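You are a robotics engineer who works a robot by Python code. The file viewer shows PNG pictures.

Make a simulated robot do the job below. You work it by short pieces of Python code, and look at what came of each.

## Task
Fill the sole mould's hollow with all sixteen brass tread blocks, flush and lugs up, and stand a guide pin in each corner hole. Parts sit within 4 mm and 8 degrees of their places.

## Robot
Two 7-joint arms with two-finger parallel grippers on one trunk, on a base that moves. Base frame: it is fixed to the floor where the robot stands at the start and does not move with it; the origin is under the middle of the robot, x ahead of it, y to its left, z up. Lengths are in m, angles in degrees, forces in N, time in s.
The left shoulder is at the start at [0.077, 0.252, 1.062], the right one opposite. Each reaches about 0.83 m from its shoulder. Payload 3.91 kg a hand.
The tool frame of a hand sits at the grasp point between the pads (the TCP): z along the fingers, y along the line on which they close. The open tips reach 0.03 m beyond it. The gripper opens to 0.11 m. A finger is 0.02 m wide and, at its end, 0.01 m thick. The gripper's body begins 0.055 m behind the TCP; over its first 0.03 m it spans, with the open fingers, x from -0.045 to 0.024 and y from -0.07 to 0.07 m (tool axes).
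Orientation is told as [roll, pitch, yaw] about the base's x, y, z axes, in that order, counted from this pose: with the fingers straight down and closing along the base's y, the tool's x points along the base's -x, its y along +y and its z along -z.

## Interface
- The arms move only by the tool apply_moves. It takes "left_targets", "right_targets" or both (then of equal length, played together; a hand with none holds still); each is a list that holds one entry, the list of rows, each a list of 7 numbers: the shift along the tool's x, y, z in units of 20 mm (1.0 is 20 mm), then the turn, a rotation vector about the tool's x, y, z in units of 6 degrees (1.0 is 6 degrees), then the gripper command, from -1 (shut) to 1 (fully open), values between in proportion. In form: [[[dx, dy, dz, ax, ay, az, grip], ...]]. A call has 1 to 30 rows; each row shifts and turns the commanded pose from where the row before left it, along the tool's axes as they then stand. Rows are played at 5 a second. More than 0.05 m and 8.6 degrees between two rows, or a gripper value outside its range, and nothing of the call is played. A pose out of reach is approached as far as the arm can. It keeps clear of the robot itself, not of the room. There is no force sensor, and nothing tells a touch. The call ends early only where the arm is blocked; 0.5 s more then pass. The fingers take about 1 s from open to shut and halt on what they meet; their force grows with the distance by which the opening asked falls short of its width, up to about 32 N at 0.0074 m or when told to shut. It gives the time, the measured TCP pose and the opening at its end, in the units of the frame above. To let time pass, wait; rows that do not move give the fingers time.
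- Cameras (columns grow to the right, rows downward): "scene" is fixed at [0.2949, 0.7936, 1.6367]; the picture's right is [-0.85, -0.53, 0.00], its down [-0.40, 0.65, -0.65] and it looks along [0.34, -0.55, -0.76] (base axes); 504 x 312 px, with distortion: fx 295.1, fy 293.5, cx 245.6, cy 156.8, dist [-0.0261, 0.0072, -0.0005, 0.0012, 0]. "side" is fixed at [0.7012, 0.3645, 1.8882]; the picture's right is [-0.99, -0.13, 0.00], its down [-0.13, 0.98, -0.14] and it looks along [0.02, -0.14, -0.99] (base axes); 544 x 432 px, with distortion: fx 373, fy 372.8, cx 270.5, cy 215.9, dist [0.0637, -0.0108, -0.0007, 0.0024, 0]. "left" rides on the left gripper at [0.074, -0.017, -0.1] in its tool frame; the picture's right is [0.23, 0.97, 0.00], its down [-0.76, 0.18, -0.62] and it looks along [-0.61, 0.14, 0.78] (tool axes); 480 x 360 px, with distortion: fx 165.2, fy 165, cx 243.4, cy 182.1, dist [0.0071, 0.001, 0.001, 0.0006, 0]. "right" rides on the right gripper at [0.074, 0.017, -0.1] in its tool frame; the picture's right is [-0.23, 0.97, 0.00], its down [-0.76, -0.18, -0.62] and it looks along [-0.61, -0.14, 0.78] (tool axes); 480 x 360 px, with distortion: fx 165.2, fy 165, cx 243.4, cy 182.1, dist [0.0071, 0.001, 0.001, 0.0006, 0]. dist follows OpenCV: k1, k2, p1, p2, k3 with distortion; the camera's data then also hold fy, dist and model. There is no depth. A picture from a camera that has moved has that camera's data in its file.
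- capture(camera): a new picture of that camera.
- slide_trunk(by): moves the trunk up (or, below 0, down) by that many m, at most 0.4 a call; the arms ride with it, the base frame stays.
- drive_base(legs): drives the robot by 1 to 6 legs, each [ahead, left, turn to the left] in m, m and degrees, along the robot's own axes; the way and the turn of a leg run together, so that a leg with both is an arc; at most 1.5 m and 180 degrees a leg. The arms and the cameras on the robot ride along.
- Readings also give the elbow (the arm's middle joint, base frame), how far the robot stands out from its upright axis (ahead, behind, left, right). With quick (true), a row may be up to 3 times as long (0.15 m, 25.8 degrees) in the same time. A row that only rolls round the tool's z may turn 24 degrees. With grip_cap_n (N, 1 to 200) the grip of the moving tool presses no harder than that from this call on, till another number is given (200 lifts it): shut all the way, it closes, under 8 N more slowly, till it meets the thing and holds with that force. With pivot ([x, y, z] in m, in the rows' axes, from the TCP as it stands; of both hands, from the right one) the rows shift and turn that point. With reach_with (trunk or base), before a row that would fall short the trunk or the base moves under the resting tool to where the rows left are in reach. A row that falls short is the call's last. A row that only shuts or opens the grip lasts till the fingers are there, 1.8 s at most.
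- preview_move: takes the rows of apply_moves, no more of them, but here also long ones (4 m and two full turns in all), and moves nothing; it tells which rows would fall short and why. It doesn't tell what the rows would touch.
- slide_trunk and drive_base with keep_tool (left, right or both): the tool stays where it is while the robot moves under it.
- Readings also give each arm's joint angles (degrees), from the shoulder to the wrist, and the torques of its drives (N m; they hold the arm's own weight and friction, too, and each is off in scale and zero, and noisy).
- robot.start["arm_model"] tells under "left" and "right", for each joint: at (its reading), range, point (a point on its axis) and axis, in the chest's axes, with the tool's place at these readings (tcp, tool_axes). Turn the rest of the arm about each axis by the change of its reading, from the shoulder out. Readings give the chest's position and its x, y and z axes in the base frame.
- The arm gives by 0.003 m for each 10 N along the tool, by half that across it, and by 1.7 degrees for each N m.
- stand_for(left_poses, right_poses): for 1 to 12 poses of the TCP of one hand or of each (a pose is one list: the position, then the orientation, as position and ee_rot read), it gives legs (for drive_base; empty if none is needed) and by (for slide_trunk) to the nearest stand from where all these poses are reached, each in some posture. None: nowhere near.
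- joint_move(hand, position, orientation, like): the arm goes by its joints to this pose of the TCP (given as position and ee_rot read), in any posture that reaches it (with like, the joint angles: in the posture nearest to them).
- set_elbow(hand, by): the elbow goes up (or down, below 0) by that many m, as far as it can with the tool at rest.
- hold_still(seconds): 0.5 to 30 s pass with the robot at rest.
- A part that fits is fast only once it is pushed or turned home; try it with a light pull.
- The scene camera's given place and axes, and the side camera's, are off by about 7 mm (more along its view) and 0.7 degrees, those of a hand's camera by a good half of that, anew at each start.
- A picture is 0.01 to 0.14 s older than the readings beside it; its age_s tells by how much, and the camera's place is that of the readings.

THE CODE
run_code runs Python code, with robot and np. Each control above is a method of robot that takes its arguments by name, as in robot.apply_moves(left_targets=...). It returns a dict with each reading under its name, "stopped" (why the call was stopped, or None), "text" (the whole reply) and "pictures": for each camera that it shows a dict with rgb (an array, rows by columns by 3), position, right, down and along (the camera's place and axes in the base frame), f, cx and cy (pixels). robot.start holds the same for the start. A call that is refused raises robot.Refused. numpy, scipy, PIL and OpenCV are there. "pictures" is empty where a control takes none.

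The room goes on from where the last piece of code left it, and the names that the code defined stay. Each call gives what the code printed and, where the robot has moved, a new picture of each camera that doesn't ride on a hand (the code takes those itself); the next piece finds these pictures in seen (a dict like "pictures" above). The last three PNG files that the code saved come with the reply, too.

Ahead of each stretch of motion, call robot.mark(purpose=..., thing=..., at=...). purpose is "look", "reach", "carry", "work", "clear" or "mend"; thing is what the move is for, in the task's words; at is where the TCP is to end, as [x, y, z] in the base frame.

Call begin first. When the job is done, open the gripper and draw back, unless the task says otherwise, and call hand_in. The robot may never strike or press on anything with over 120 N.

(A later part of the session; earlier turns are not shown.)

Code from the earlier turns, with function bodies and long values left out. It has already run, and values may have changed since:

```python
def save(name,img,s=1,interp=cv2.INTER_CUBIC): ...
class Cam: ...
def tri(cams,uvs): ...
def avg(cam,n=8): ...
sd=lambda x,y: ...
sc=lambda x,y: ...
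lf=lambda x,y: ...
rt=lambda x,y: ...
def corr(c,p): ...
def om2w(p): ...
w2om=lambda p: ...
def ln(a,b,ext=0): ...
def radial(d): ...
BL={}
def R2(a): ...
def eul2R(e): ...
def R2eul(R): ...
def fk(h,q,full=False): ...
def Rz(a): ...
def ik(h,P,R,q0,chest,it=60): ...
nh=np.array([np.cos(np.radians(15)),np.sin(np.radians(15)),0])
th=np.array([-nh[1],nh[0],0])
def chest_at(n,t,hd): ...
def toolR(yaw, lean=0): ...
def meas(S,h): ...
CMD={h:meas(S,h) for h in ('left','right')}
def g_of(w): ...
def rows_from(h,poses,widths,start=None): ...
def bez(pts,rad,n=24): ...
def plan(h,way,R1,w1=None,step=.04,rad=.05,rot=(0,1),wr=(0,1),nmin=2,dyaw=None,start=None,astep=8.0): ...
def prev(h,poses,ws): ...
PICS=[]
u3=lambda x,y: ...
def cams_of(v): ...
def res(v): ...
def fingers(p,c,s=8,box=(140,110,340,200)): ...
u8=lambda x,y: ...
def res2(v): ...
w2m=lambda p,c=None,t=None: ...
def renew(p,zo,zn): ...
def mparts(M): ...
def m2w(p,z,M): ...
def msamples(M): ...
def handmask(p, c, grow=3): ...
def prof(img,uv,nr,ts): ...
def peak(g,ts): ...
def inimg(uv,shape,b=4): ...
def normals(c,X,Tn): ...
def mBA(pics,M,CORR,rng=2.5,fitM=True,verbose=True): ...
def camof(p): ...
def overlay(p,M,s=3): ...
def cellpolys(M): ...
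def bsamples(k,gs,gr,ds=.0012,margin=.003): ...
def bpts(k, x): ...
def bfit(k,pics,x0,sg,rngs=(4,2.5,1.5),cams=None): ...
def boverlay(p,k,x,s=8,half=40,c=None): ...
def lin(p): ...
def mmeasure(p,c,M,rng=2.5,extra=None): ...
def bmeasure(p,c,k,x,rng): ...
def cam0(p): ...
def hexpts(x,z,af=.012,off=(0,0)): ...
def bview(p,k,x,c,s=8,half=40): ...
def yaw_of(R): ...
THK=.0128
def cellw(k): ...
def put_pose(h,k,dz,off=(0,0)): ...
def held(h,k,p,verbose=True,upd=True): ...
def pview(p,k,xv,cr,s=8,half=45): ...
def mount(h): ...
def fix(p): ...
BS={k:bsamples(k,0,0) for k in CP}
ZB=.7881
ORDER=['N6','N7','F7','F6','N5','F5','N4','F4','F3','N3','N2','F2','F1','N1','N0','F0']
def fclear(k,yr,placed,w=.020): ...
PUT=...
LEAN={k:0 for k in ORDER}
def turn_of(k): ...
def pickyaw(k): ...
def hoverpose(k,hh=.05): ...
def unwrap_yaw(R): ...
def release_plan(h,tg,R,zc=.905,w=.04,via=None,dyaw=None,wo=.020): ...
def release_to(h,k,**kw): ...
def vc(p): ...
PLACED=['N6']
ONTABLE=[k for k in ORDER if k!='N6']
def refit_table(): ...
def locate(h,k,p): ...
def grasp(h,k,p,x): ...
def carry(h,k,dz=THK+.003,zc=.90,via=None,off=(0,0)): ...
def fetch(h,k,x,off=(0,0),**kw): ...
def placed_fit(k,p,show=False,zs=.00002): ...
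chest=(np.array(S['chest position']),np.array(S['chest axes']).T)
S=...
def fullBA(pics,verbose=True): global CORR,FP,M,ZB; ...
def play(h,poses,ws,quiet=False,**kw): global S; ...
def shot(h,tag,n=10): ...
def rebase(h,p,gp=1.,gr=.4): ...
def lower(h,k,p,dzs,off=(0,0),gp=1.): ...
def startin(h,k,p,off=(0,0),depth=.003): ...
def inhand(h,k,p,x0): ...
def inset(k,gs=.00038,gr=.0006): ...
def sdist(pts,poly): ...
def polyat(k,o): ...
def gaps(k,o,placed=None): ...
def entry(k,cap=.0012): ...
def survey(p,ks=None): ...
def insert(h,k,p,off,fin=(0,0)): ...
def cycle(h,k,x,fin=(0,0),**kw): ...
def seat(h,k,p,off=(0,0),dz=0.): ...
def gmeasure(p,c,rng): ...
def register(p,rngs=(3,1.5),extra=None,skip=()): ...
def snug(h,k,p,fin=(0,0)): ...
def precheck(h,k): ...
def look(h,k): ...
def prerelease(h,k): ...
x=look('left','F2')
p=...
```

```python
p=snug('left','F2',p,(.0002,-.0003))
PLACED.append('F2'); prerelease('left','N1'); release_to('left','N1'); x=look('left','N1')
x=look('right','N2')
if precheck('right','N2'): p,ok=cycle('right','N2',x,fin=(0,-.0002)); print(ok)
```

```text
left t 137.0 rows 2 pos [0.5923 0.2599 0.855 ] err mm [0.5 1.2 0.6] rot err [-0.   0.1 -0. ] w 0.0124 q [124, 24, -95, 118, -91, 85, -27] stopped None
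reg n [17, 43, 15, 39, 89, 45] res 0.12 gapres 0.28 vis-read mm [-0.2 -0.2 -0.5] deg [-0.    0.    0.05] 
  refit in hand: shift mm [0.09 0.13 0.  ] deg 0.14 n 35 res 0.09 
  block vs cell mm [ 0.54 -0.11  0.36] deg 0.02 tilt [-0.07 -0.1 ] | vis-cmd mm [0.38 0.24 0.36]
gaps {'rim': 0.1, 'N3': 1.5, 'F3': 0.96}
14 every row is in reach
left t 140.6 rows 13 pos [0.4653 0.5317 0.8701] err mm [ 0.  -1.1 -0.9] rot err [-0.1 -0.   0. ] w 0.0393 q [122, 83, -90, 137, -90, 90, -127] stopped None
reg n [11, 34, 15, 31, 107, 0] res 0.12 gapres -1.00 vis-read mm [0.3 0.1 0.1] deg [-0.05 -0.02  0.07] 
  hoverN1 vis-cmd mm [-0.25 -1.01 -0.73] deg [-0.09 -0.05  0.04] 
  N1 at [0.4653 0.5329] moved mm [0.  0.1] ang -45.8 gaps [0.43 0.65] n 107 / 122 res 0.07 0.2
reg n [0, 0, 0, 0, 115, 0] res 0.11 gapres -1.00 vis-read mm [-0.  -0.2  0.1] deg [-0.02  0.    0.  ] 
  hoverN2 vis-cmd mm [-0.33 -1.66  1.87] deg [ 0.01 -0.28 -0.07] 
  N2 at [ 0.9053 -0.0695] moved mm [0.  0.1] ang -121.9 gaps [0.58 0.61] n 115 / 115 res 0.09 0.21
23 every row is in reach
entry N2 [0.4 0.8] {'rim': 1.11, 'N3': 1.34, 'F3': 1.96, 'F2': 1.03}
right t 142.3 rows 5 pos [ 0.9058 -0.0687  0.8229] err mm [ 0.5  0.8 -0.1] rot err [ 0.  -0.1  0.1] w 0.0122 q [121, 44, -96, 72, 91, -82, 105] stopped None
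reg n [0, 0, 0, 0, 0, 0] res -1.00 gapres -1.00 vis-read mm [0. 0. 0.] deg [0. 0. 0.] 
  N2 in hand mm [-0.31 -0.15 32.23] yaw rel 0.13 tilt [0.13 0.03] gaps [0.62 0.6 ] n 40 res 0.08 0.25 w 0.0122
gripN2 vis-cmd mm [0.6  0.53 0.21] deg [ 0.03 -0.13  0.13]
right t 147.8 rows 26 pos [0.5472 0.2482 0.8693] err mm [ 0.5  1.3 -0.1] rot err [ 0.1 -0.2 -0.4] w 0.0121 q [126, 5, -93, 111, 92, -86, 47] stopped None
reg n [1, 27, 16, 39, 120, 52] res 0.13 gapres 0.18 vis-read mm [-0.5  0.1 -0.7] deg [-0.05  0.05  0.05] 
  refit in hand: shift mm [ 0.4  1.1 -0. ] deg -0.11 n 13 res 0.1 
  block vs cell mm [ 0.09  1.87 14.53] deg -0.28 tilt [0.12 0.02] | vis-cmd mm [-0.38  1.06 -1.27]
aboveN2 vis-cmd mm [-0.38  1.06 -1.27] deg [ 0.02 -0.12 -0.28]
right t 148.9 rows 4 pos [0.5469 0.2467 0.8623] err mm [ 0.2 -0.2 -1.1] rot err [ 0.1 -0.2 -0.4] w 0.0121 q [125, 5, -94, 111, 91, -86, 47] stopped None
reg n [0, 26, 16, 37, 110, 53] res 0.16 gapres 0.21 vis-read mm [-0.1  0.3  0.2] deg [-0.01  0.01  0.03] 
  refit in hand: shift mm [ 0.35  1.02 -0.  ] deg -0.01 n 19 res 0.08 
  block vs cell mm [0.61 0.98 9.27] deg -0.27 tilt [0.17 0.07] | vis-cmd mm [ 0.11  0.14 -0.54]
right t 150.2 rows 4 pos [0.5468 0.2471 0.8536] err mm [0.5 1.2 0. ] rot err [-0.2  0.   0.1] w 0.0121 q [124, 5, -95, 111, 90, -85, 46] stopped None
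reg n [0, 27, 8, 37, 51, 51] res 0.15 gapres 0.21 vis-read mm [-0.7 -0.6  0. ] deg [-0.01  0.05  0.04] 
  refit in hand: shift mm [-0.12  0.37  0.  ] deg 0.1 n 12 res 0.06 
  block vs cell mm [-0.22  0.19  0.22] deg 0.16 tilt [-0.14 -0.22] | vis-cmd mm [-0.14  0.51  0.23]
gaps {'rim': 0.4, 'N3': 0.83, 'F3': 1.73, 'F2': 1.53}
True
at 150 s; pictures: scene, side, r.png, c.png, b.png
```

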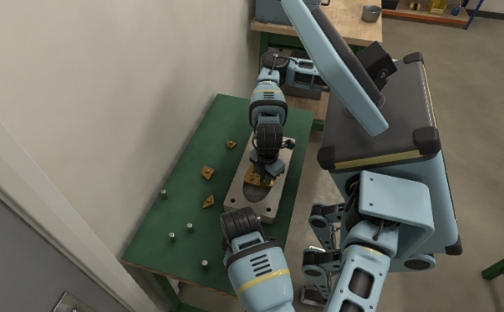

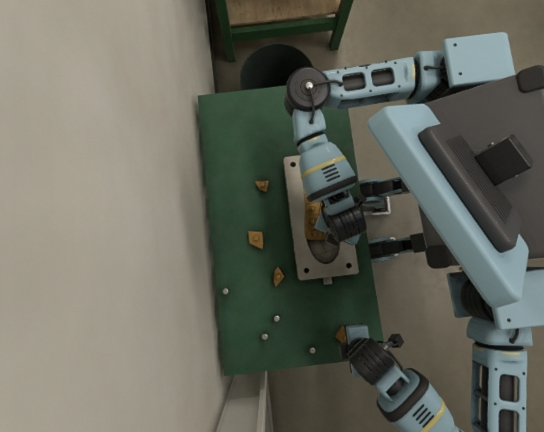

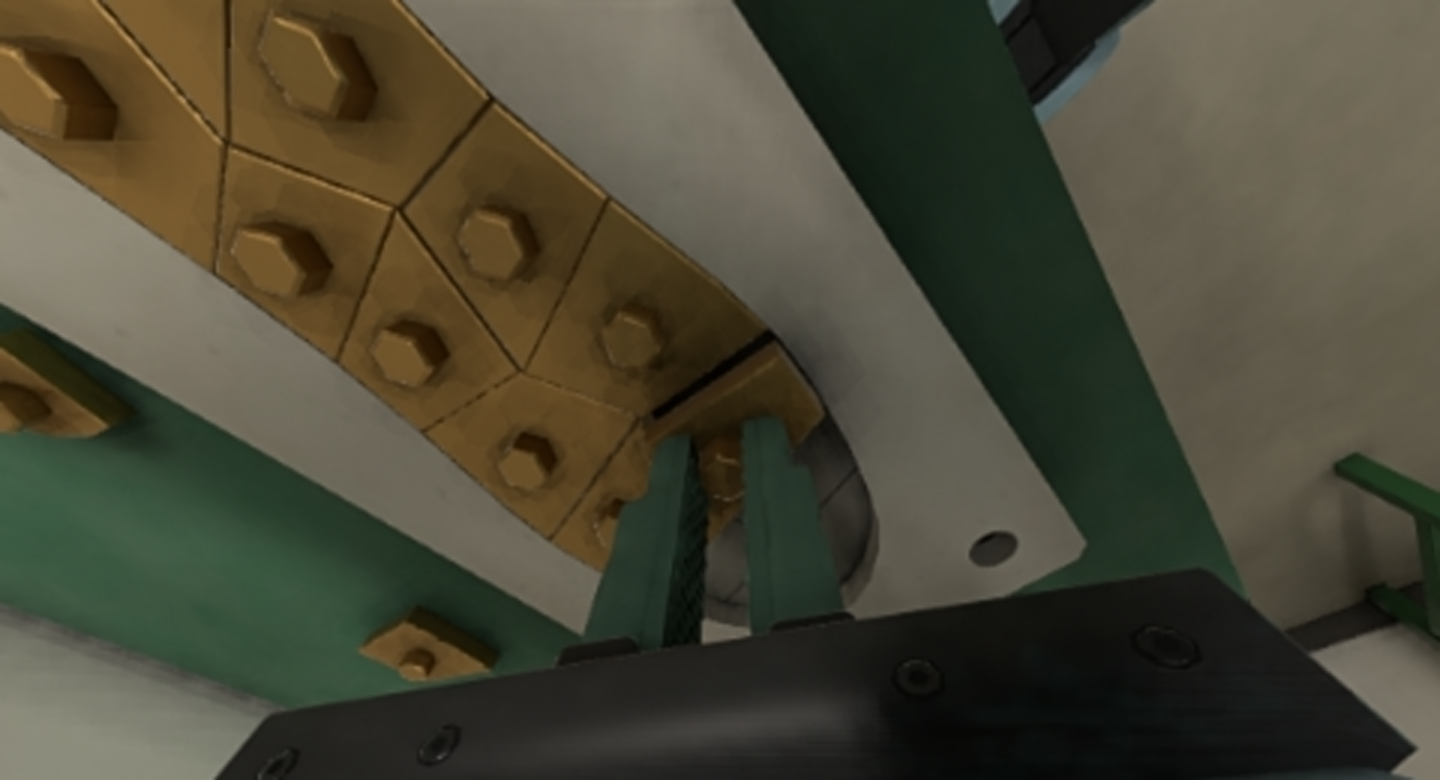

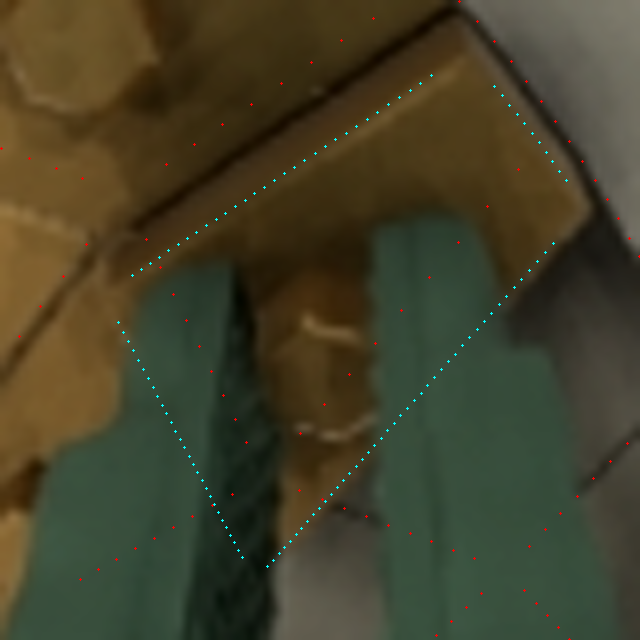

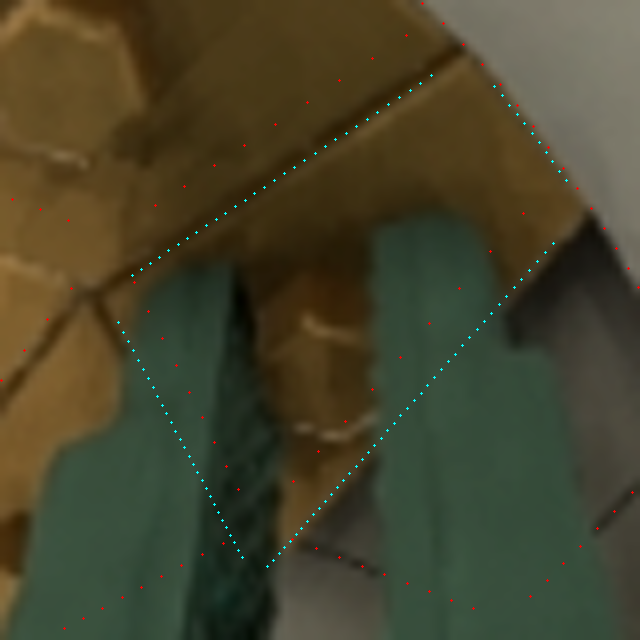

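```python
PLACED.append('N2'); prerelease('right','F1'); release_to('right','F1'); x=look('right','F1')
if precheck('right','F1'): p,ok=cycle('right','F1',x,fin=(.0003,-.0002)); print(ok)
```

```text
12 every row is in reach
right t 153.5 rows 11 pos [0.7576 0.295  0.8714] err mm [0.2 0.5 0.4] rot err [-0.1 -0.   0.1] w 0.0401 q [123, -1, -92, 63, 92, -89, -36] stopped None
reg n [27, 34, 14, 18, 118, 2] res 0.09 gapres 0.49 vis-read mm [-0.2 -0.2 -0.1] deg [-0.03  0.    0.  ] 
  hoverF1 vis-cmd mm [0.19 0.03 0.27] deg [-0.11  0.05  0.06] 
  F1 at [0.7572 0.2946] moved mm [-0.2  0.1] ang 175.0 gaps [0.39 0.89] n 118 / 119 res 0.09 0.32
27 every row is in reach
entry F1 [-1.   0.4] {'rim': 1.08, 'F2': 1.39, 'N2': 1.19}
right t 155.1 rows 5 pos [0.7556 0.2937 0.8222] err mm [-1.6 -0.9 -0.8] rot err [-0.1  0.  -0.1] w 0.0125 q [118, -1, -93, 62, 88, -86, -36] stopped None
reg n [16, 8, 0, 8, 0, 0] res 0.08 gapres -1.00 vis-read mm [ 0.5  0.5 -0.2] deg [ 0.05 -0.   -0.04] 
  F1 in hand mm [ 0.2   0.11 31.72] yaw rel 0.75 tilt [-0.12 -0.11] gaps [0.35 0.87] n 48 res 0.13 0.31 w 0.0125
gripF1 vis-cmd mm [-0.7  -0.44 -0.31] deg [-0.11  0.11 -0.1 ]
right t 161.4 rows 30 pos [0.5821 0.2955 0.8689] err mm [0.4 0.3 0. ] rot err [-0.1  0.   0.2] w 0.0125 q [127, -1, -95, 96, 94, -84, 157] stopped None
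reg n [18, 53, 23, 46, 83, 0] res 0.12 gapres -1.00 vis-read mm [-0.4  0.5 -0.4] deg [0.06 0.02 0.04] 
  refit in hand: shift mm [-0.25  0.19  0.  ] deg -0.24 n 18 res 0.12 
  block vs cell mm [-0.53  1.53 15.27] deg 0.21 tilt [-0.07 -0.04] | vis-cmd mm [ 0.51  1.15 -0.53]
aboveF1 vis-cmd mm [ 0.51  1.15 -0.53] deg [-0.04  0.07  0.21]
right t 162.6 rows 4 pos [0.5807 0.2953 0.8636] err mm [-1.   0.1  0.7] rot err [-0.1  0.   0.2] w 0.0125 q [126, -1, -96, 96, 94, -84, 158] stopped None
reg n [18, 53, 22, 44, 84, 0] res 0.11 gapres -1.00 vis-read mm [ 0.7  0.2 -0.5] deg [ 0.01 -0.03  0.02] 
  refit in hand: shift mm [-0.1  0.2  0. ] deg -0.19 n 18 res 0.14 
  block vs cell mm [-0.55  0.63 10.28] deg 0.22 tilt [-0.01 -0.01] | vis-cmd mm [0.45 0.24 0.48]
right t 163.8 rows 4 pos [0.5813 0.2943 0.8527] err mm [-1.7 -0.3 -0.4] rot err [-0.1  0.1 -0.4] w 0.0125 q [126, -1, -96, 96, 92, -83, 158] stopped None
reg n [18, 53, 20, 42, 84, 0] res 0.15 gapres -1.00 vis-read mm [0.4 0.4 0. ] deg [ 0.04 -0.03  0.1 ] 
  refit in hand: shift mm [-0.02  0.27 -0.  ] deg 0.0 n 23 res 0.14 
  block vs cell mm [-0.15 -0.24  0.19] deg -0.29 tilt [-0.06 -0.11] | vis-cmd mm [-0.43  0.02  0.19]
gaps {'rim': 0.8, 'F2': 0.53, 'N2': 0.92}
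True
at 164 s; pictures: scene, side, r.png, c.png, b.png
```

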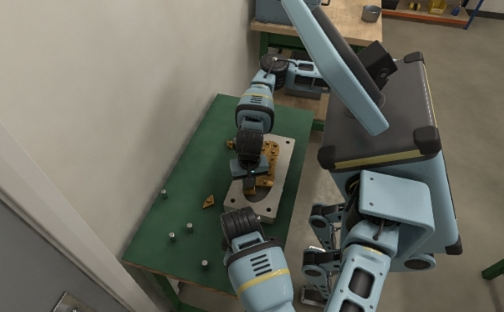

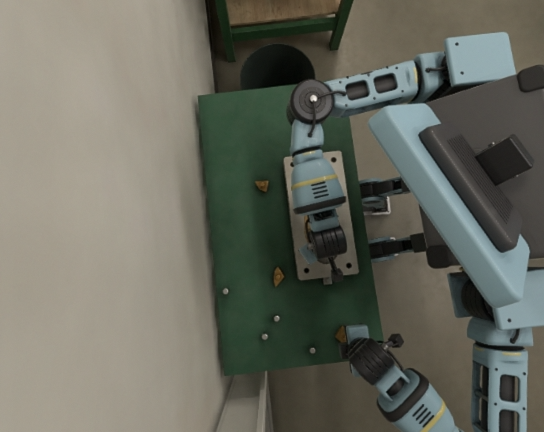

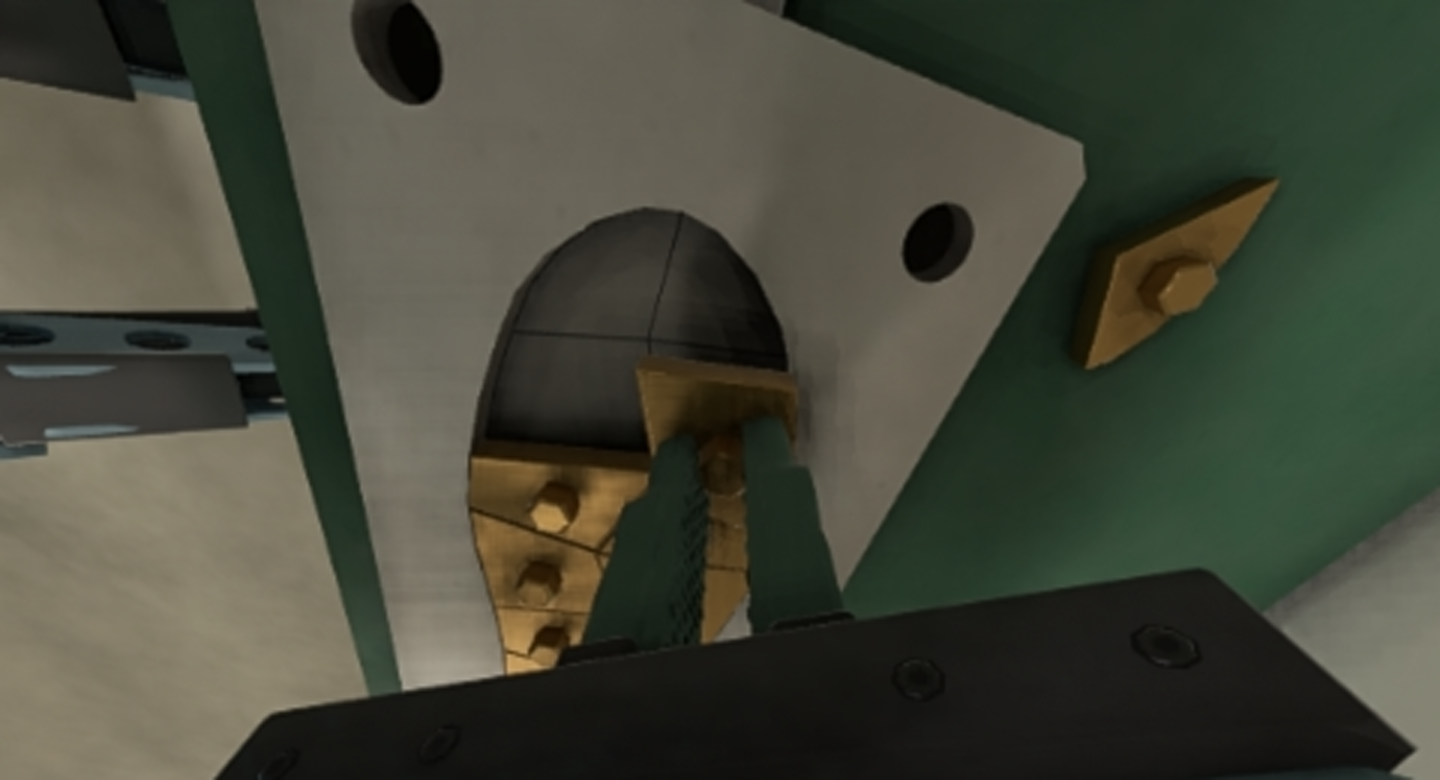

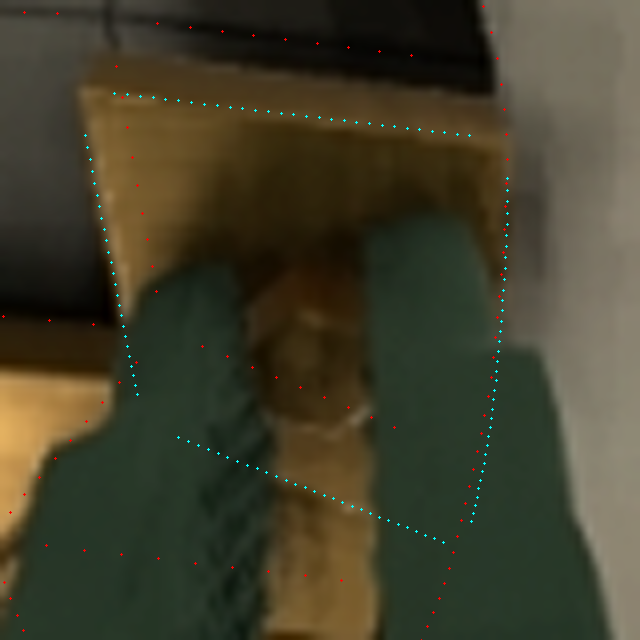

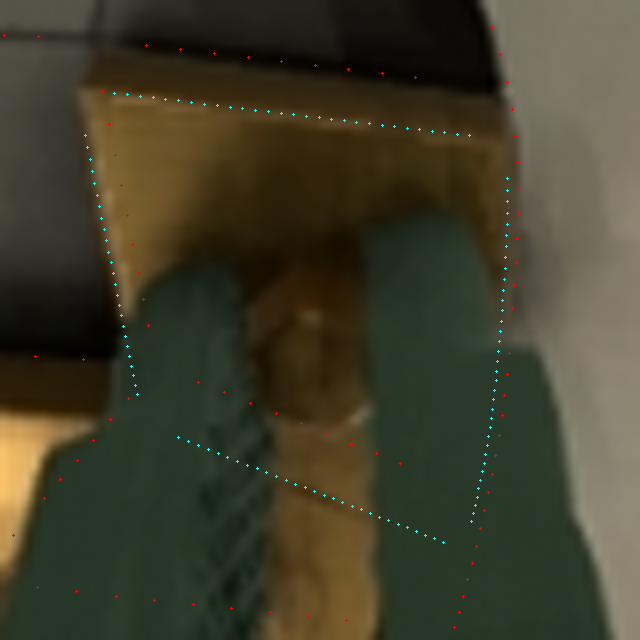

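```python
PLACED.append('F1'); o=entry('N1'); g=min(gaps('N1',(*o,0)).values())
if g<.0005:
    PLACED.remove('F1'); p=snug('right','F1',p,(.0004,-.0001)); PLACED.append('F1')
prerelease('right','F0'); release_to('right','F0'); x=look('right','F0')
x=look('left','N1')
if precheck('left','N1'): off=entry('N1'); p=fetch('left','N1',x,off=off)
```

```text
entry N1 [0. 0.] {'rim': 0.6, 'F2': 1.56, 'N2': 0.4, 'F1': 0.44}
right t 164.2 rows 2 pos [0.5842 0.2936 0.8531] err mm [ 1.1 -1.1  0. ] rot err [-0.2  0.1 -0.4] w 0.0125 q [126, -1, -96, 96, 93, -83, 158] stopped None
reg n [18, 53, 19, 41, 83, 0] res 0.15 gapres -1.00 vis-read mm [-0.7  0.8 -0.1] deg [0.05 0.03 0.08] 
  refit in hand: shift mm [-0.    0.28 -0.  ] deg 0.03 n 25 res 0.13 
  block vs cell mm [ 0.55 -0.09  0.3 ] deg -0.27 tilt [-0.18 -0.11] | vis-cmd mm [0.25 0.07 0.3 ]
gaps {'rim': 0.14, 'F2': 0.64, 'N2': 1.59}
13 every row is in reach
right t 167.7 rows 12 pos [0.7614 0.1312 0.8718] err mm [-0.5 -0.9  0.8] rot err [-0.  -0.  -0.1] w 0.0397 q [125, 28, -94, 95, 92, -87, 80] stopped None
reg n [0, 0, 15, 20, 87, 0] res 0.12 gapres -1.00 vis-read mm [ 0.5  0.6 -0.2] deg [ 0.05 -0.04  0.04] 
  hoverF0 vis-cmd mm [ 0.9  -0.82  0.23] deg [ 0.08 -0.05 -0.06] 
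  F0 at [0.762 0.132] moved mm [ 0.1 -0.1] ang 1.8 gaps [0.38 0.66] n 87 / 87 res 0.12 0.26
reg n [3, 15, 16, 31, 108, 0] res 0.08 gapres -1.00 vis-read mm [0.5 0.2 0.1] deg [-0.01 -0.02  0.1 ] 
  hoverN1 vis-cmd mm [ 0.1  -1.16 -0.67] deg [-0.04 -0.06  0.09] 
  N1 at [0.4654 0.5328] moved mm [ 0.1 -0. ] ang -45.7 gaps [0.47 0.62] n 108 / 122 res 0.07 0.2
12 every row is in reach
entry N1 [0.2 0.4] {'rim': 0.79, 'F2': 1.6, 'N2': 0.67, 'F1': 0.72}
left t 169.3 rows 5 pos [0.4649 0.5328 0.8244] err mm [-0.5  0.   1.4] rot err [-0.   0.1  0.1] w 0.0124 q [115, 82, -94, 136, -98, 83, -127] stopped None
reg n [0, 0, 15, 18, 35, 0] res 0.11 gapres -1.00 vis-read mm [-0.3  0.1 -0.5] deg [ 0.04  0.04 -0.03] 
  N1 in hand mm [-1.06 -0.01 32.32] yaw rel -0.14 tilt [-0.19 -0.01] gaps [0.45 0.62] n 48 res 0.11 0.29 w 0.0124
gripN1 vis-cmd mm [-0.75  0.3   0.31] deg [-0.01  0.19  0.04]
left t 172.7 rows 15 pos [0.5403 0.2758 0.8695] err mm [ 1.3 -0.5  0. ] rot err [-0.1 -0.1  0.2] w 0.0 q [126, 30, -94, 130, -89, 86, -20] stopped None
reg n [0, 3, 12, 41, 0, 62] res 0.15 gapres 0.28 vis-read mm [-0.4  0.2  0.1] deg [0.02 0.03 0.02] 
  refit in hand: shift mm [-0.53  0.45 -0.  ] deg 0.08 n 1 res 0.49 
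  block vs cell mm [ 1.04  0.1  16.3 ] deg 0.19 tilt [ 0.09 -0.01] | vis-cmd mm [ 0.8 -0.3  0.5]
aboveN1 vis-cmd mm [ 0.8 -0.3  0.5] deg [-0.01 -0.09  0.19]
at 173 s; pictures: scene, side, h.png, a.png, r.png
```

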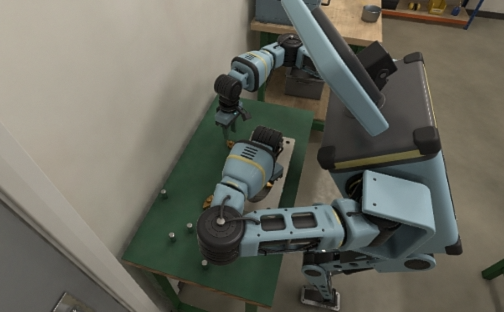

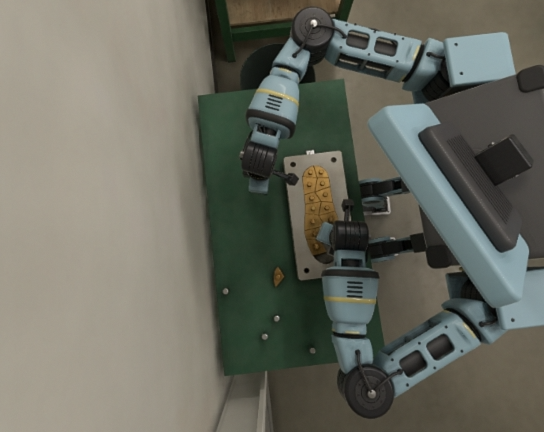

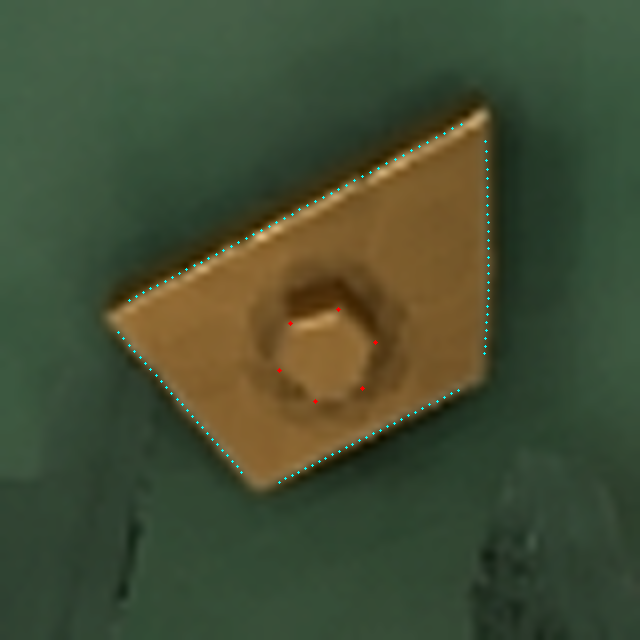

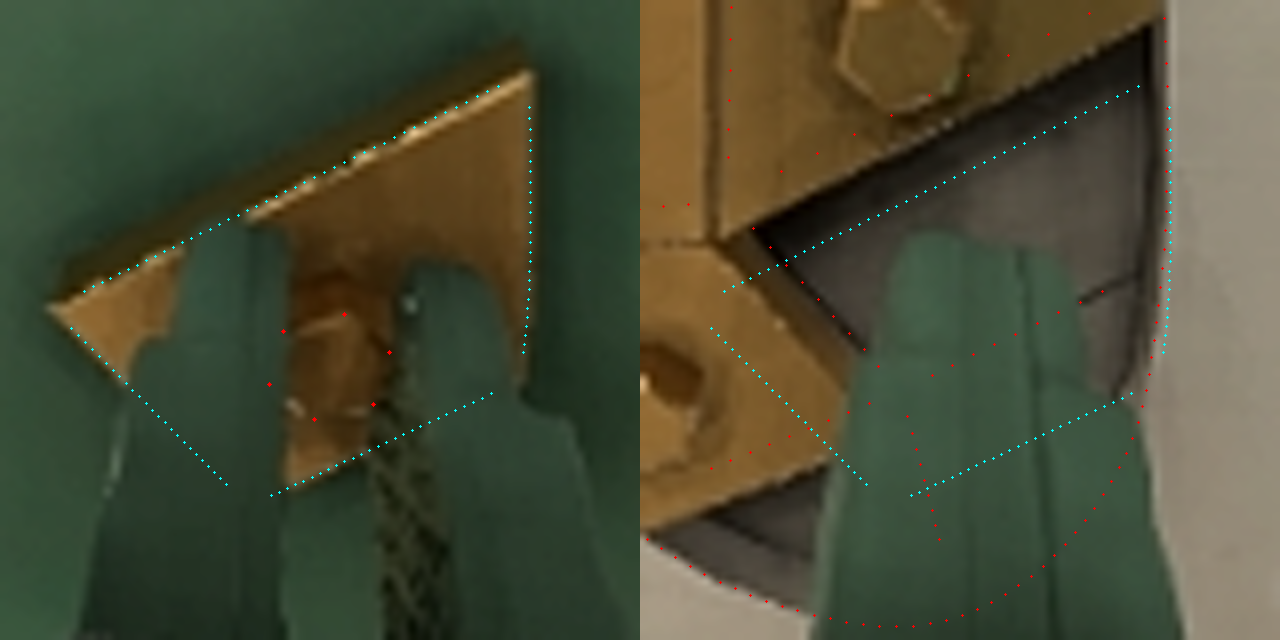

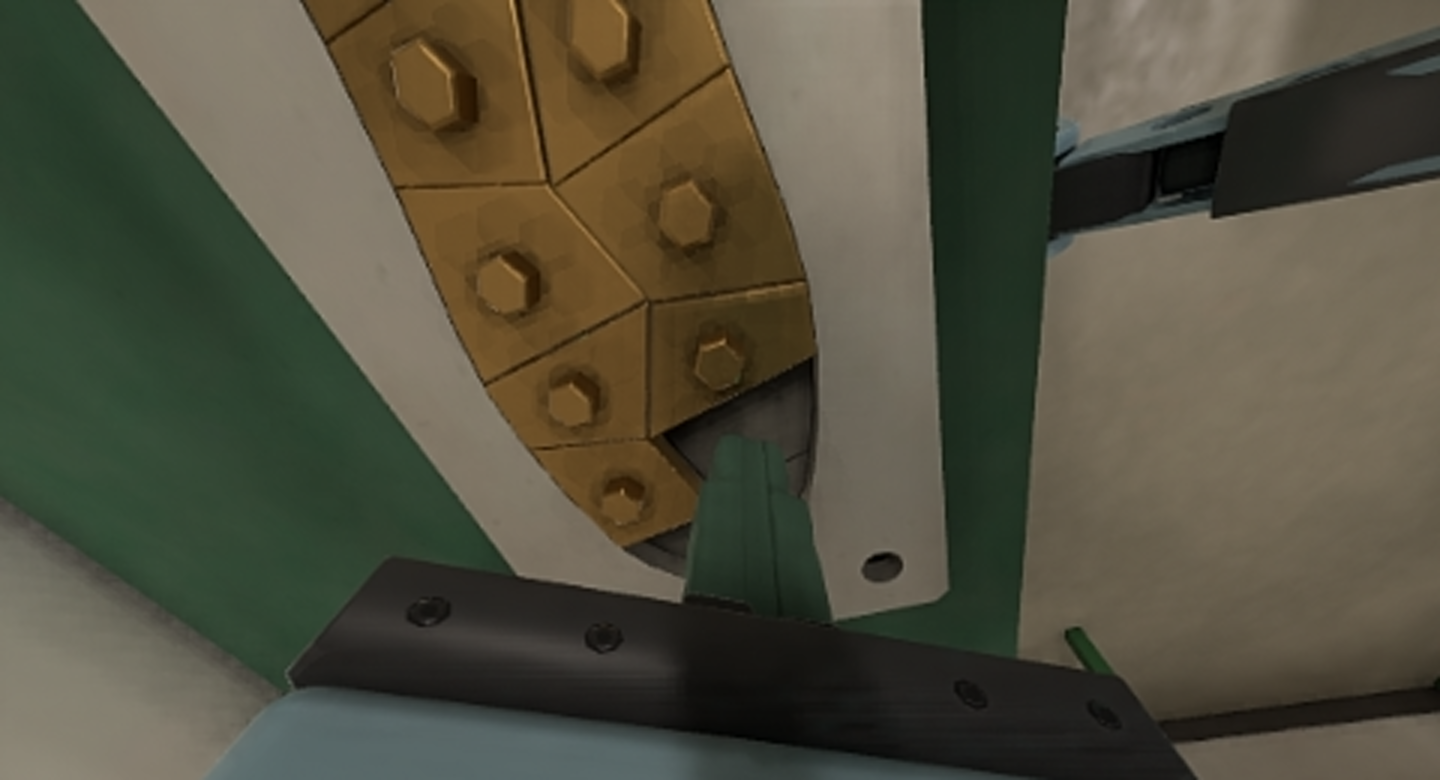

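```python
print(S['text'])
a=avg('side',8); b=avg('scene',8); r=avg('right',8)
save('s1.png',a['rgb'][180:432,200:480],4); save('s2.png',b['rgb'][130:312,120:380],4); save('r.png',r['rgb'][:260],3)
```

```text
time: 172.7
left_position: [0.5403, 0.2758, 0.8695]
left_ee_rot: [-0.1, 0.2, 75.2]
left_width: 0.0
left_joint angles: [125.7, 29.6, -93.5, 129.6, -88.9, 86.5, -20.2]
left_joint torques: [13.3, 0.57, 6.61, -0.11, -0.09, 0.0, 0.14]
left_elbow: [0.4803, 0.5784, 1.0754]
right_position: [0.7612, 0.1314, 0.8718]
right_ee_rot: [0.0, 0.1, 1.3]
right_width: 0.0397
right_joint angles: [125.1, 28.5, -93.8, 94.9, 92.3, -87.3, 80.2]
right_joint torques: [21.16, -1.94, 9.46, 0.79, -0.21, -0.08, -0.03]
right_elbow: [0.6884, -0.1685, 1.0705]
left joints allow a turn about the tool's z of: [150.0, -190.0]
trunk travel left (down, up): [-0.325, 0.189]
robot x, y, heading: [0.2149, 0.1032, 15.3]
stands out: [0.584, 0.312, 0.451, 0.45]
chest position: [0.274, 0.1185, 1.0724]
chest axes: [[0.8153, 0.2225, -0.5346], [-0.2633, 0.9647, 0.0], [0.5158, 0.1407, 0.8451]]
at 173 s; pictures: s1.png, s2.png, r.png
```

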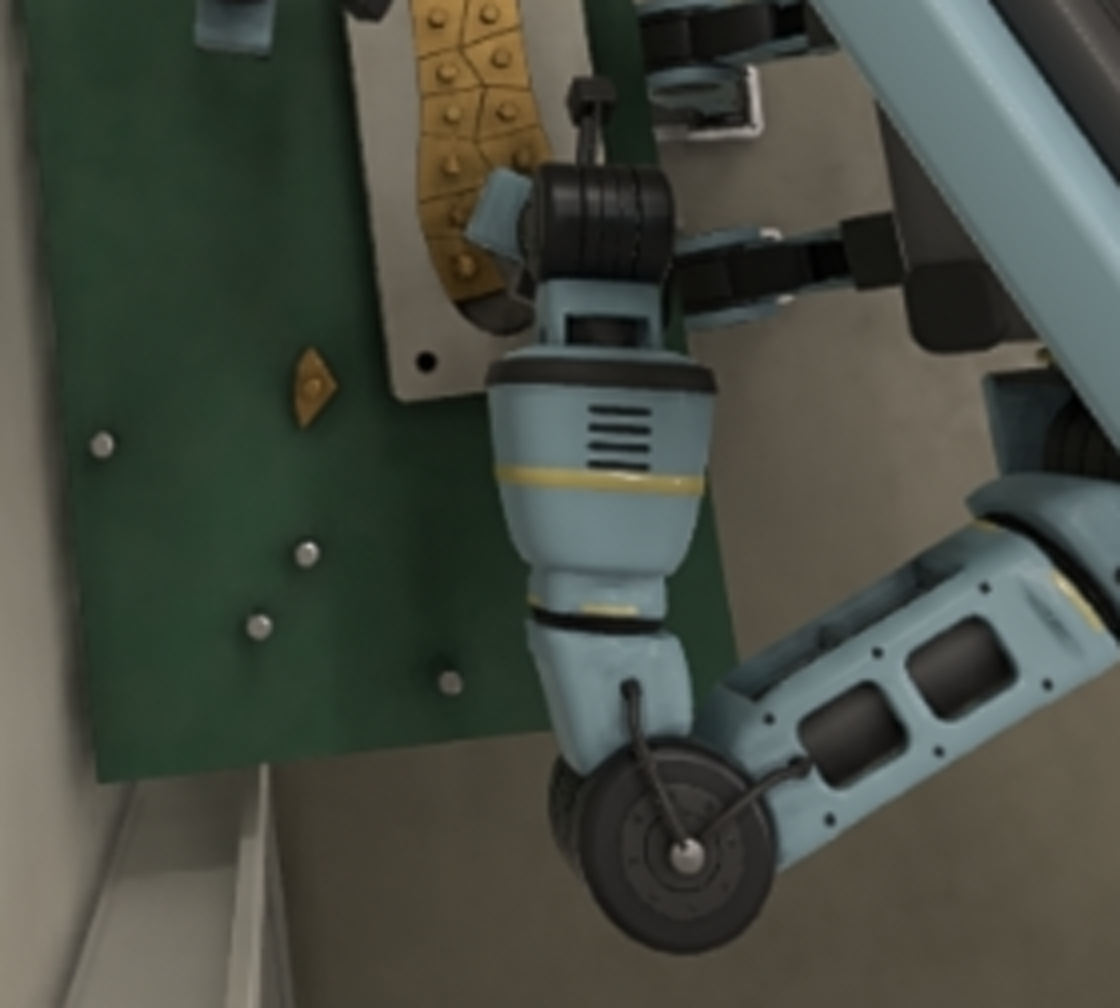

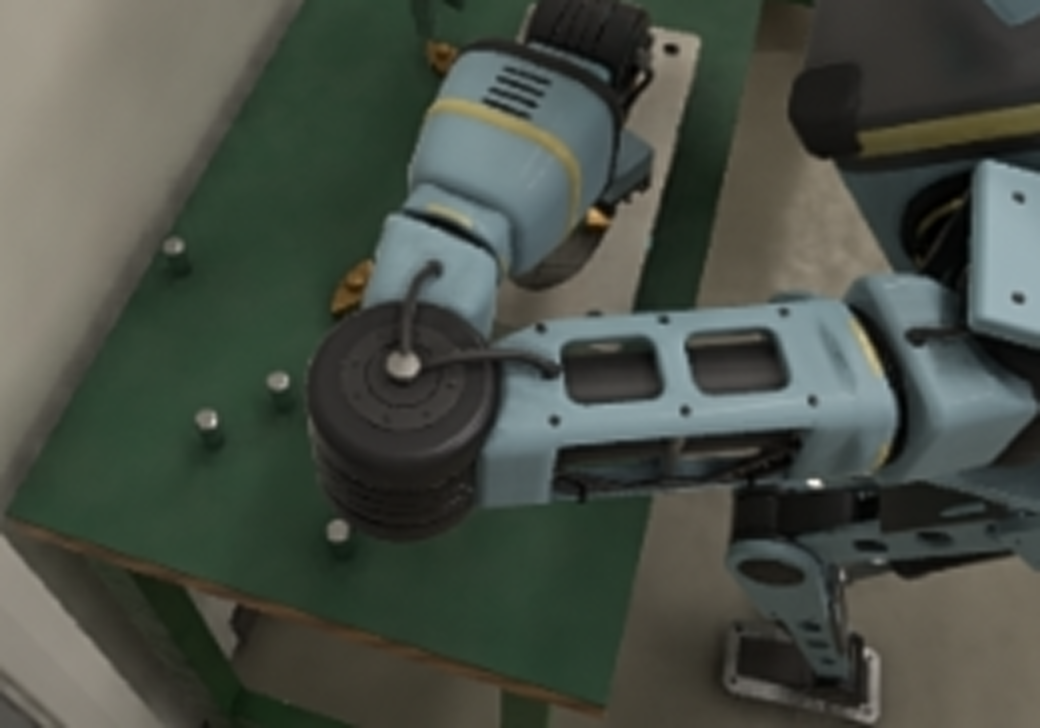

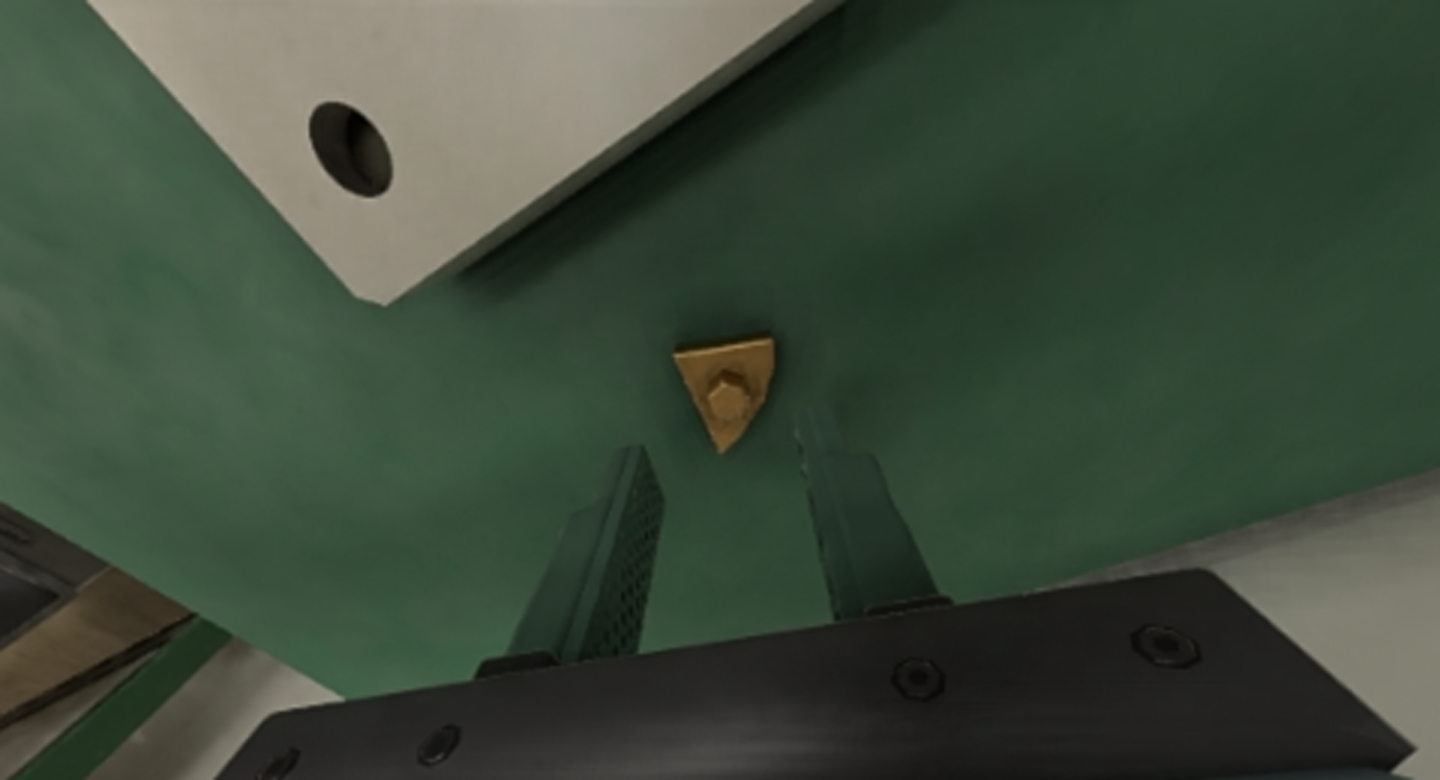

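```python
tg=.60*nh+.335*th+[0,0,.94]; R=toolR(15); P0=CMD['left'][0]
po,ws=plan('left',[np.r_[P0[:2],.93],tg],R,.04,rad=.05,rot=(.1,.95),wr=(.2,.9),dyaw=-60); t=prev('left',po,ws); print(t); assert 'every row' in t
robot.mark(purpose='mend',thing='brass tread block',at=tg.round(4).tolist())
play('left',po,ws); p=shot('left','seekN1'); save('l.png',p['rgb'][:260],3)
```

```text
every row is in reach
left t 175.3 rows 11 pos [0.4937 0.4807 0.9407] err mm [0.8 1.8 0.7] rot err [-0.2 -0.1 -0.3] w 0.0395 q [126, 70, -80, 135, -79, 98, -115] stopped None
at 175 s; pictures: scene, side, l.png
```

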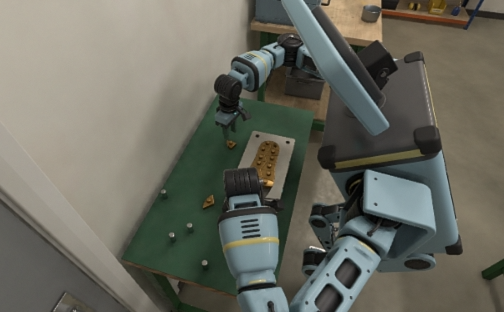

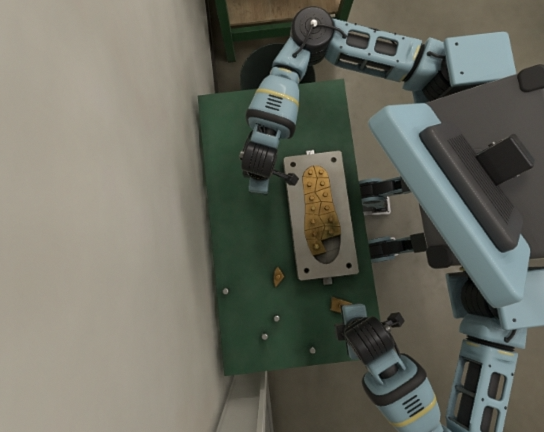

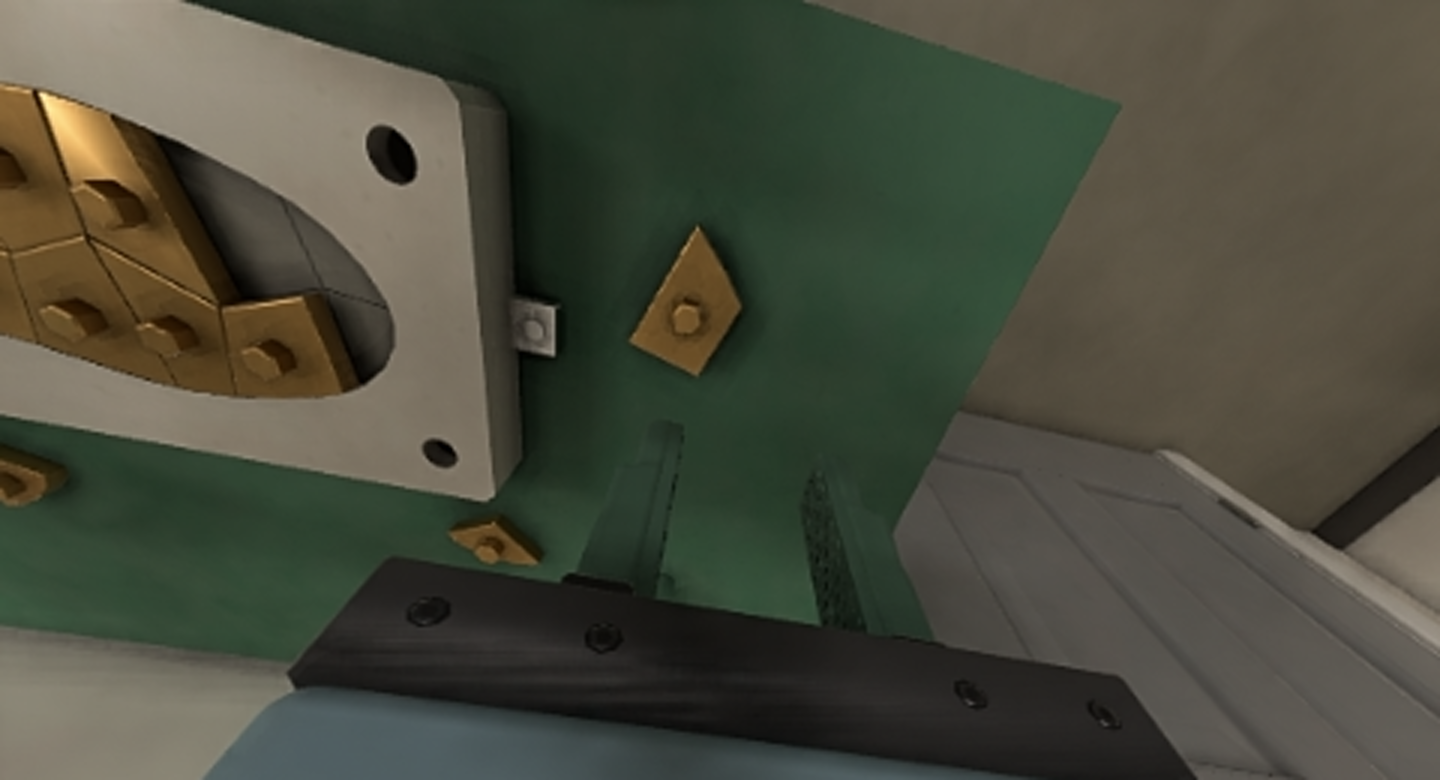

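```python
c,txt=register(p); print(txt)
c0=c.onz(u3(687,314),ZB+.005); best=[]
for a in range(0,360,6):
    x0=np.r_[c0[:2],np.radians(a),ZB,.0005,.0007]; i,u,n=bmeasure(p,c,'N1',x0,3); best.append((len(i),a))
best.sort(reverse=True); print(best[:5])
res_l=[]
for n_,a in best[:4]:
    x,e,ms=bfit('N1',[p],np.r_[c0[:2],np.radians(a),ZB,.0005,.0007],[.005,.005,.2,.00002,.0003,.0003],rngs=(4,3,2,1.5),cams=[c]); res_l.append(((np.abs(e[0])<.4).sum(),x)); print(a,x.round(4),np.degrees(x[2]),len(e[0]),np.median(np.abs(e[0])))
x=max(res_l,key=lambda t:t[0])[1]; save('a.png',bview(p,'N1',x,c))
for q in PICS:
    if 'tb' not in q: q['tb']=[j for j in ORDER if j!='N6']
    q['tb']=[j for j in q['tb'] if j!='N1']
BL['N1']['x']=x; ONTABLE.append('N1'); print('turn',turn_of('N1'),x[:2]@nh[:2],x[:2]@th[:2])
for yr in (-60,0,60,120):
    PUT['N1']=yr
    for ln_ in (0,-10):
        LEAN['N1']=ln_; tg,R=hoverpose('N1'); q,e,mg=ik('left',tg+R[:,2]*.047,R,[116,67,-96,140,-101,86,np.clip(-110+yr-turn_of('N1'),-170,170)],chest); print(yr,ln_,round(pickyaw('N1')-15),q.round(),round(e,3),round(mg),round(fclear('N1',yr,PLACED)*1000,1))
```

```text
reg n [13, 41, 21, 52, 0, 9] res 0.09 gapres 0.42 vis-read mm [-0.1 -0.1 -0.2] deg [-0.    0.01  0.06]
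[(122, 342), (122, 336), (117, 348), (105, 330), (97, 354)]
342 [0.4907 0.4492 5.9435 0.791  0.0005 0.0005] 340.5350101122347 122 0.07993901274410806
336 [0.4907 0.4492 5.9433 0.791  0.0005 0.0005] 340.52645945509744 122 0.08019610183885312
348 [0.4907 0.4492 5.9436 0.791  0.0005 0.0005] 340.54354900993445 122 0.0808164636091471
330 [0.4907 0.4492 5.9432 0.791  0.0005 0.0005] 340.51790160759003 122 0.07970335759349297
turn 34.358994938948115 0.590239444875991 0.30685483402063074
-60 0 -94 [ 135.   64. -116.  139.  -97.   76. -172.] 0.149 0 8.5
-60 -10 -94 [ 143.   53. -125.  139.  -98.   78. -172.] 0.099 0 8.5
0 0 -34 [ 117.   66.  -96.  138.  -99.   85. -142.] 0.0 6 4.0
0 -10 -34 [ 122.   59. -101.  132.  -91.   90. -142.] 0.0 12 4.0
60 0 26 [115.  66. -93. 138. -99.  86. -82.] 0.0 6 9.2
60 -10 26 [115.  66. -92. 131. -88.  85. -90.] 0.0 13 9.2
120 0 86 [115.  66. -93. 138. -99.  86. -22.] 0.0 6 8.5
120 -10 86 [108.  73. -87. 137. -95.  78. -32.] 0.0 7 8.5
at 175 s; pictures: a.png
```

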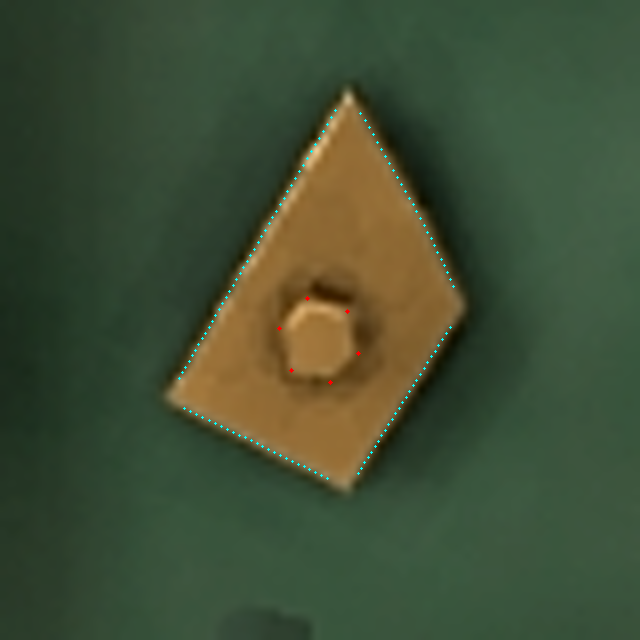

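```python
PUT['N1']=60; LEAN['N1']=0; CLR=.0013
rebase('left',p); tg,R=hoverpose('N1',CLR)
po,ws=plan('left',[tg+[0,0,.05],tg+[0,0,.012]],R,.026,step=.03,rad=.03,rot=(0,.7)); po+=[(tg+[0,0,.003],R),(tg,R),(tg,R)]; ws+=[.024,.024,0.]
t=prev('left',po,ws); print(t); assert 'every row' in t
robot.mark(purpose='mend',thing='brass tread block',at=tg.round(4).tolist())
play('left',po,ws); ONTABLE.remove('N1')
p=shot('left','gripN1b'); x2,im2=inhand('left','N1',p,x); print(vc(p)); save('a.png',im2)
def carry(h,k,dz=THK+.003,zc=.895,via=None,off=(0,0)):
    tg,R=put_pose(h,k,dz,off); P0=CMD[h][0]; dyaw=turn_of(k)
    robot.mark(purpose='carry',thing='brass tread block',at=put_pose(h,k,0)[0].round(4).tolist())
    way=[np.r_[P0[:2],zc]]+(via or [])+[np.r_[tg[:2],zc+.005],tg+[0,0,.009]]
    po,ws=plan(h,way,R,0.,rad=.035,rot=(.08,.9),dyaw=dyaw,step=.03)
    po+=[(tg+[0,0,z],R) for z in (.005,.002,0)]; play(h,po,[0.]*len(po))
assert .0105<p['w']<.0135
off=entry('N1'); rebase('left',p); carry('left','N1',off=off)
p=shot('left','aboveN1b'); err,ea,xv,cr=held('left','N1',p); print(vc(p)); save('b.png',pview(p,'N1',xv,cr,half=40)); save('l.png',p['rgb'][:260],3)
```

```text
every row is in reach
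left t 177.8 rows 10 pos [0.4903 0.4478 0.823 ] err mm [-0.4 -1.4  0.7] rot err [-0.2 -0.1 -0. ] w 0.0126 q [113, 66, -91, 139, -99, 86, -82] stopped None
reg n [6, 33, 20, 25, 33, 0] res 0.15 gapres -1.00 vis-read mm [-0.2  0.3 -0.5] deg [0.02 0.04 0.01] 
  N1 in hand mm [-0.81 -0.08 32.04] yaw rel -0.0 tilt [-0.01 -0.22] gaps [0.44 0.54] n 48 res 0.11 0.2 w 0.0126
gripN1b vis-cmd mm [-0.55 -1.06  0.72] deg [-0.22  0.01 -0.05]
entry N1 [0.2 0.4] {'rim': 0.79, 'F2': 1.6, 'N2': 0.67, 'F1': 0.72}
left t 181.1 rows 14 pos [0.5392 0.277  0.8678] err mm [ 0.3  0.5 -1.4] rot err [ 0.  -0.  -0.2] w 0.0 q [122, 30, -91, 130, -91, 90, -21] stopped None
reg n [0, 4, 9, 41, 0, 62] res 0.14 gapres 0.24 vis-read mm [ 0.6 -0.3 -0.3] deg [-0.02 -0.03  0.01] 
  refit in hand: shift mm [-0.51  0.44 -0.  ] deg 0.08 n 1 res 1.07 
  block vs cell mm [ 0.71  0.58 14.76] deg -0.18 tilt [0.07 0.06] | vis-cmd mm [ 0.46  0.15 -1.05]
aboveN1b vis-cmd mm [ 0.46  0.15 -1.05] deg [ 0.06 -0.07 -0.18]
at 181 s; pictures: scene, side, a.png, b.png, l.png
```

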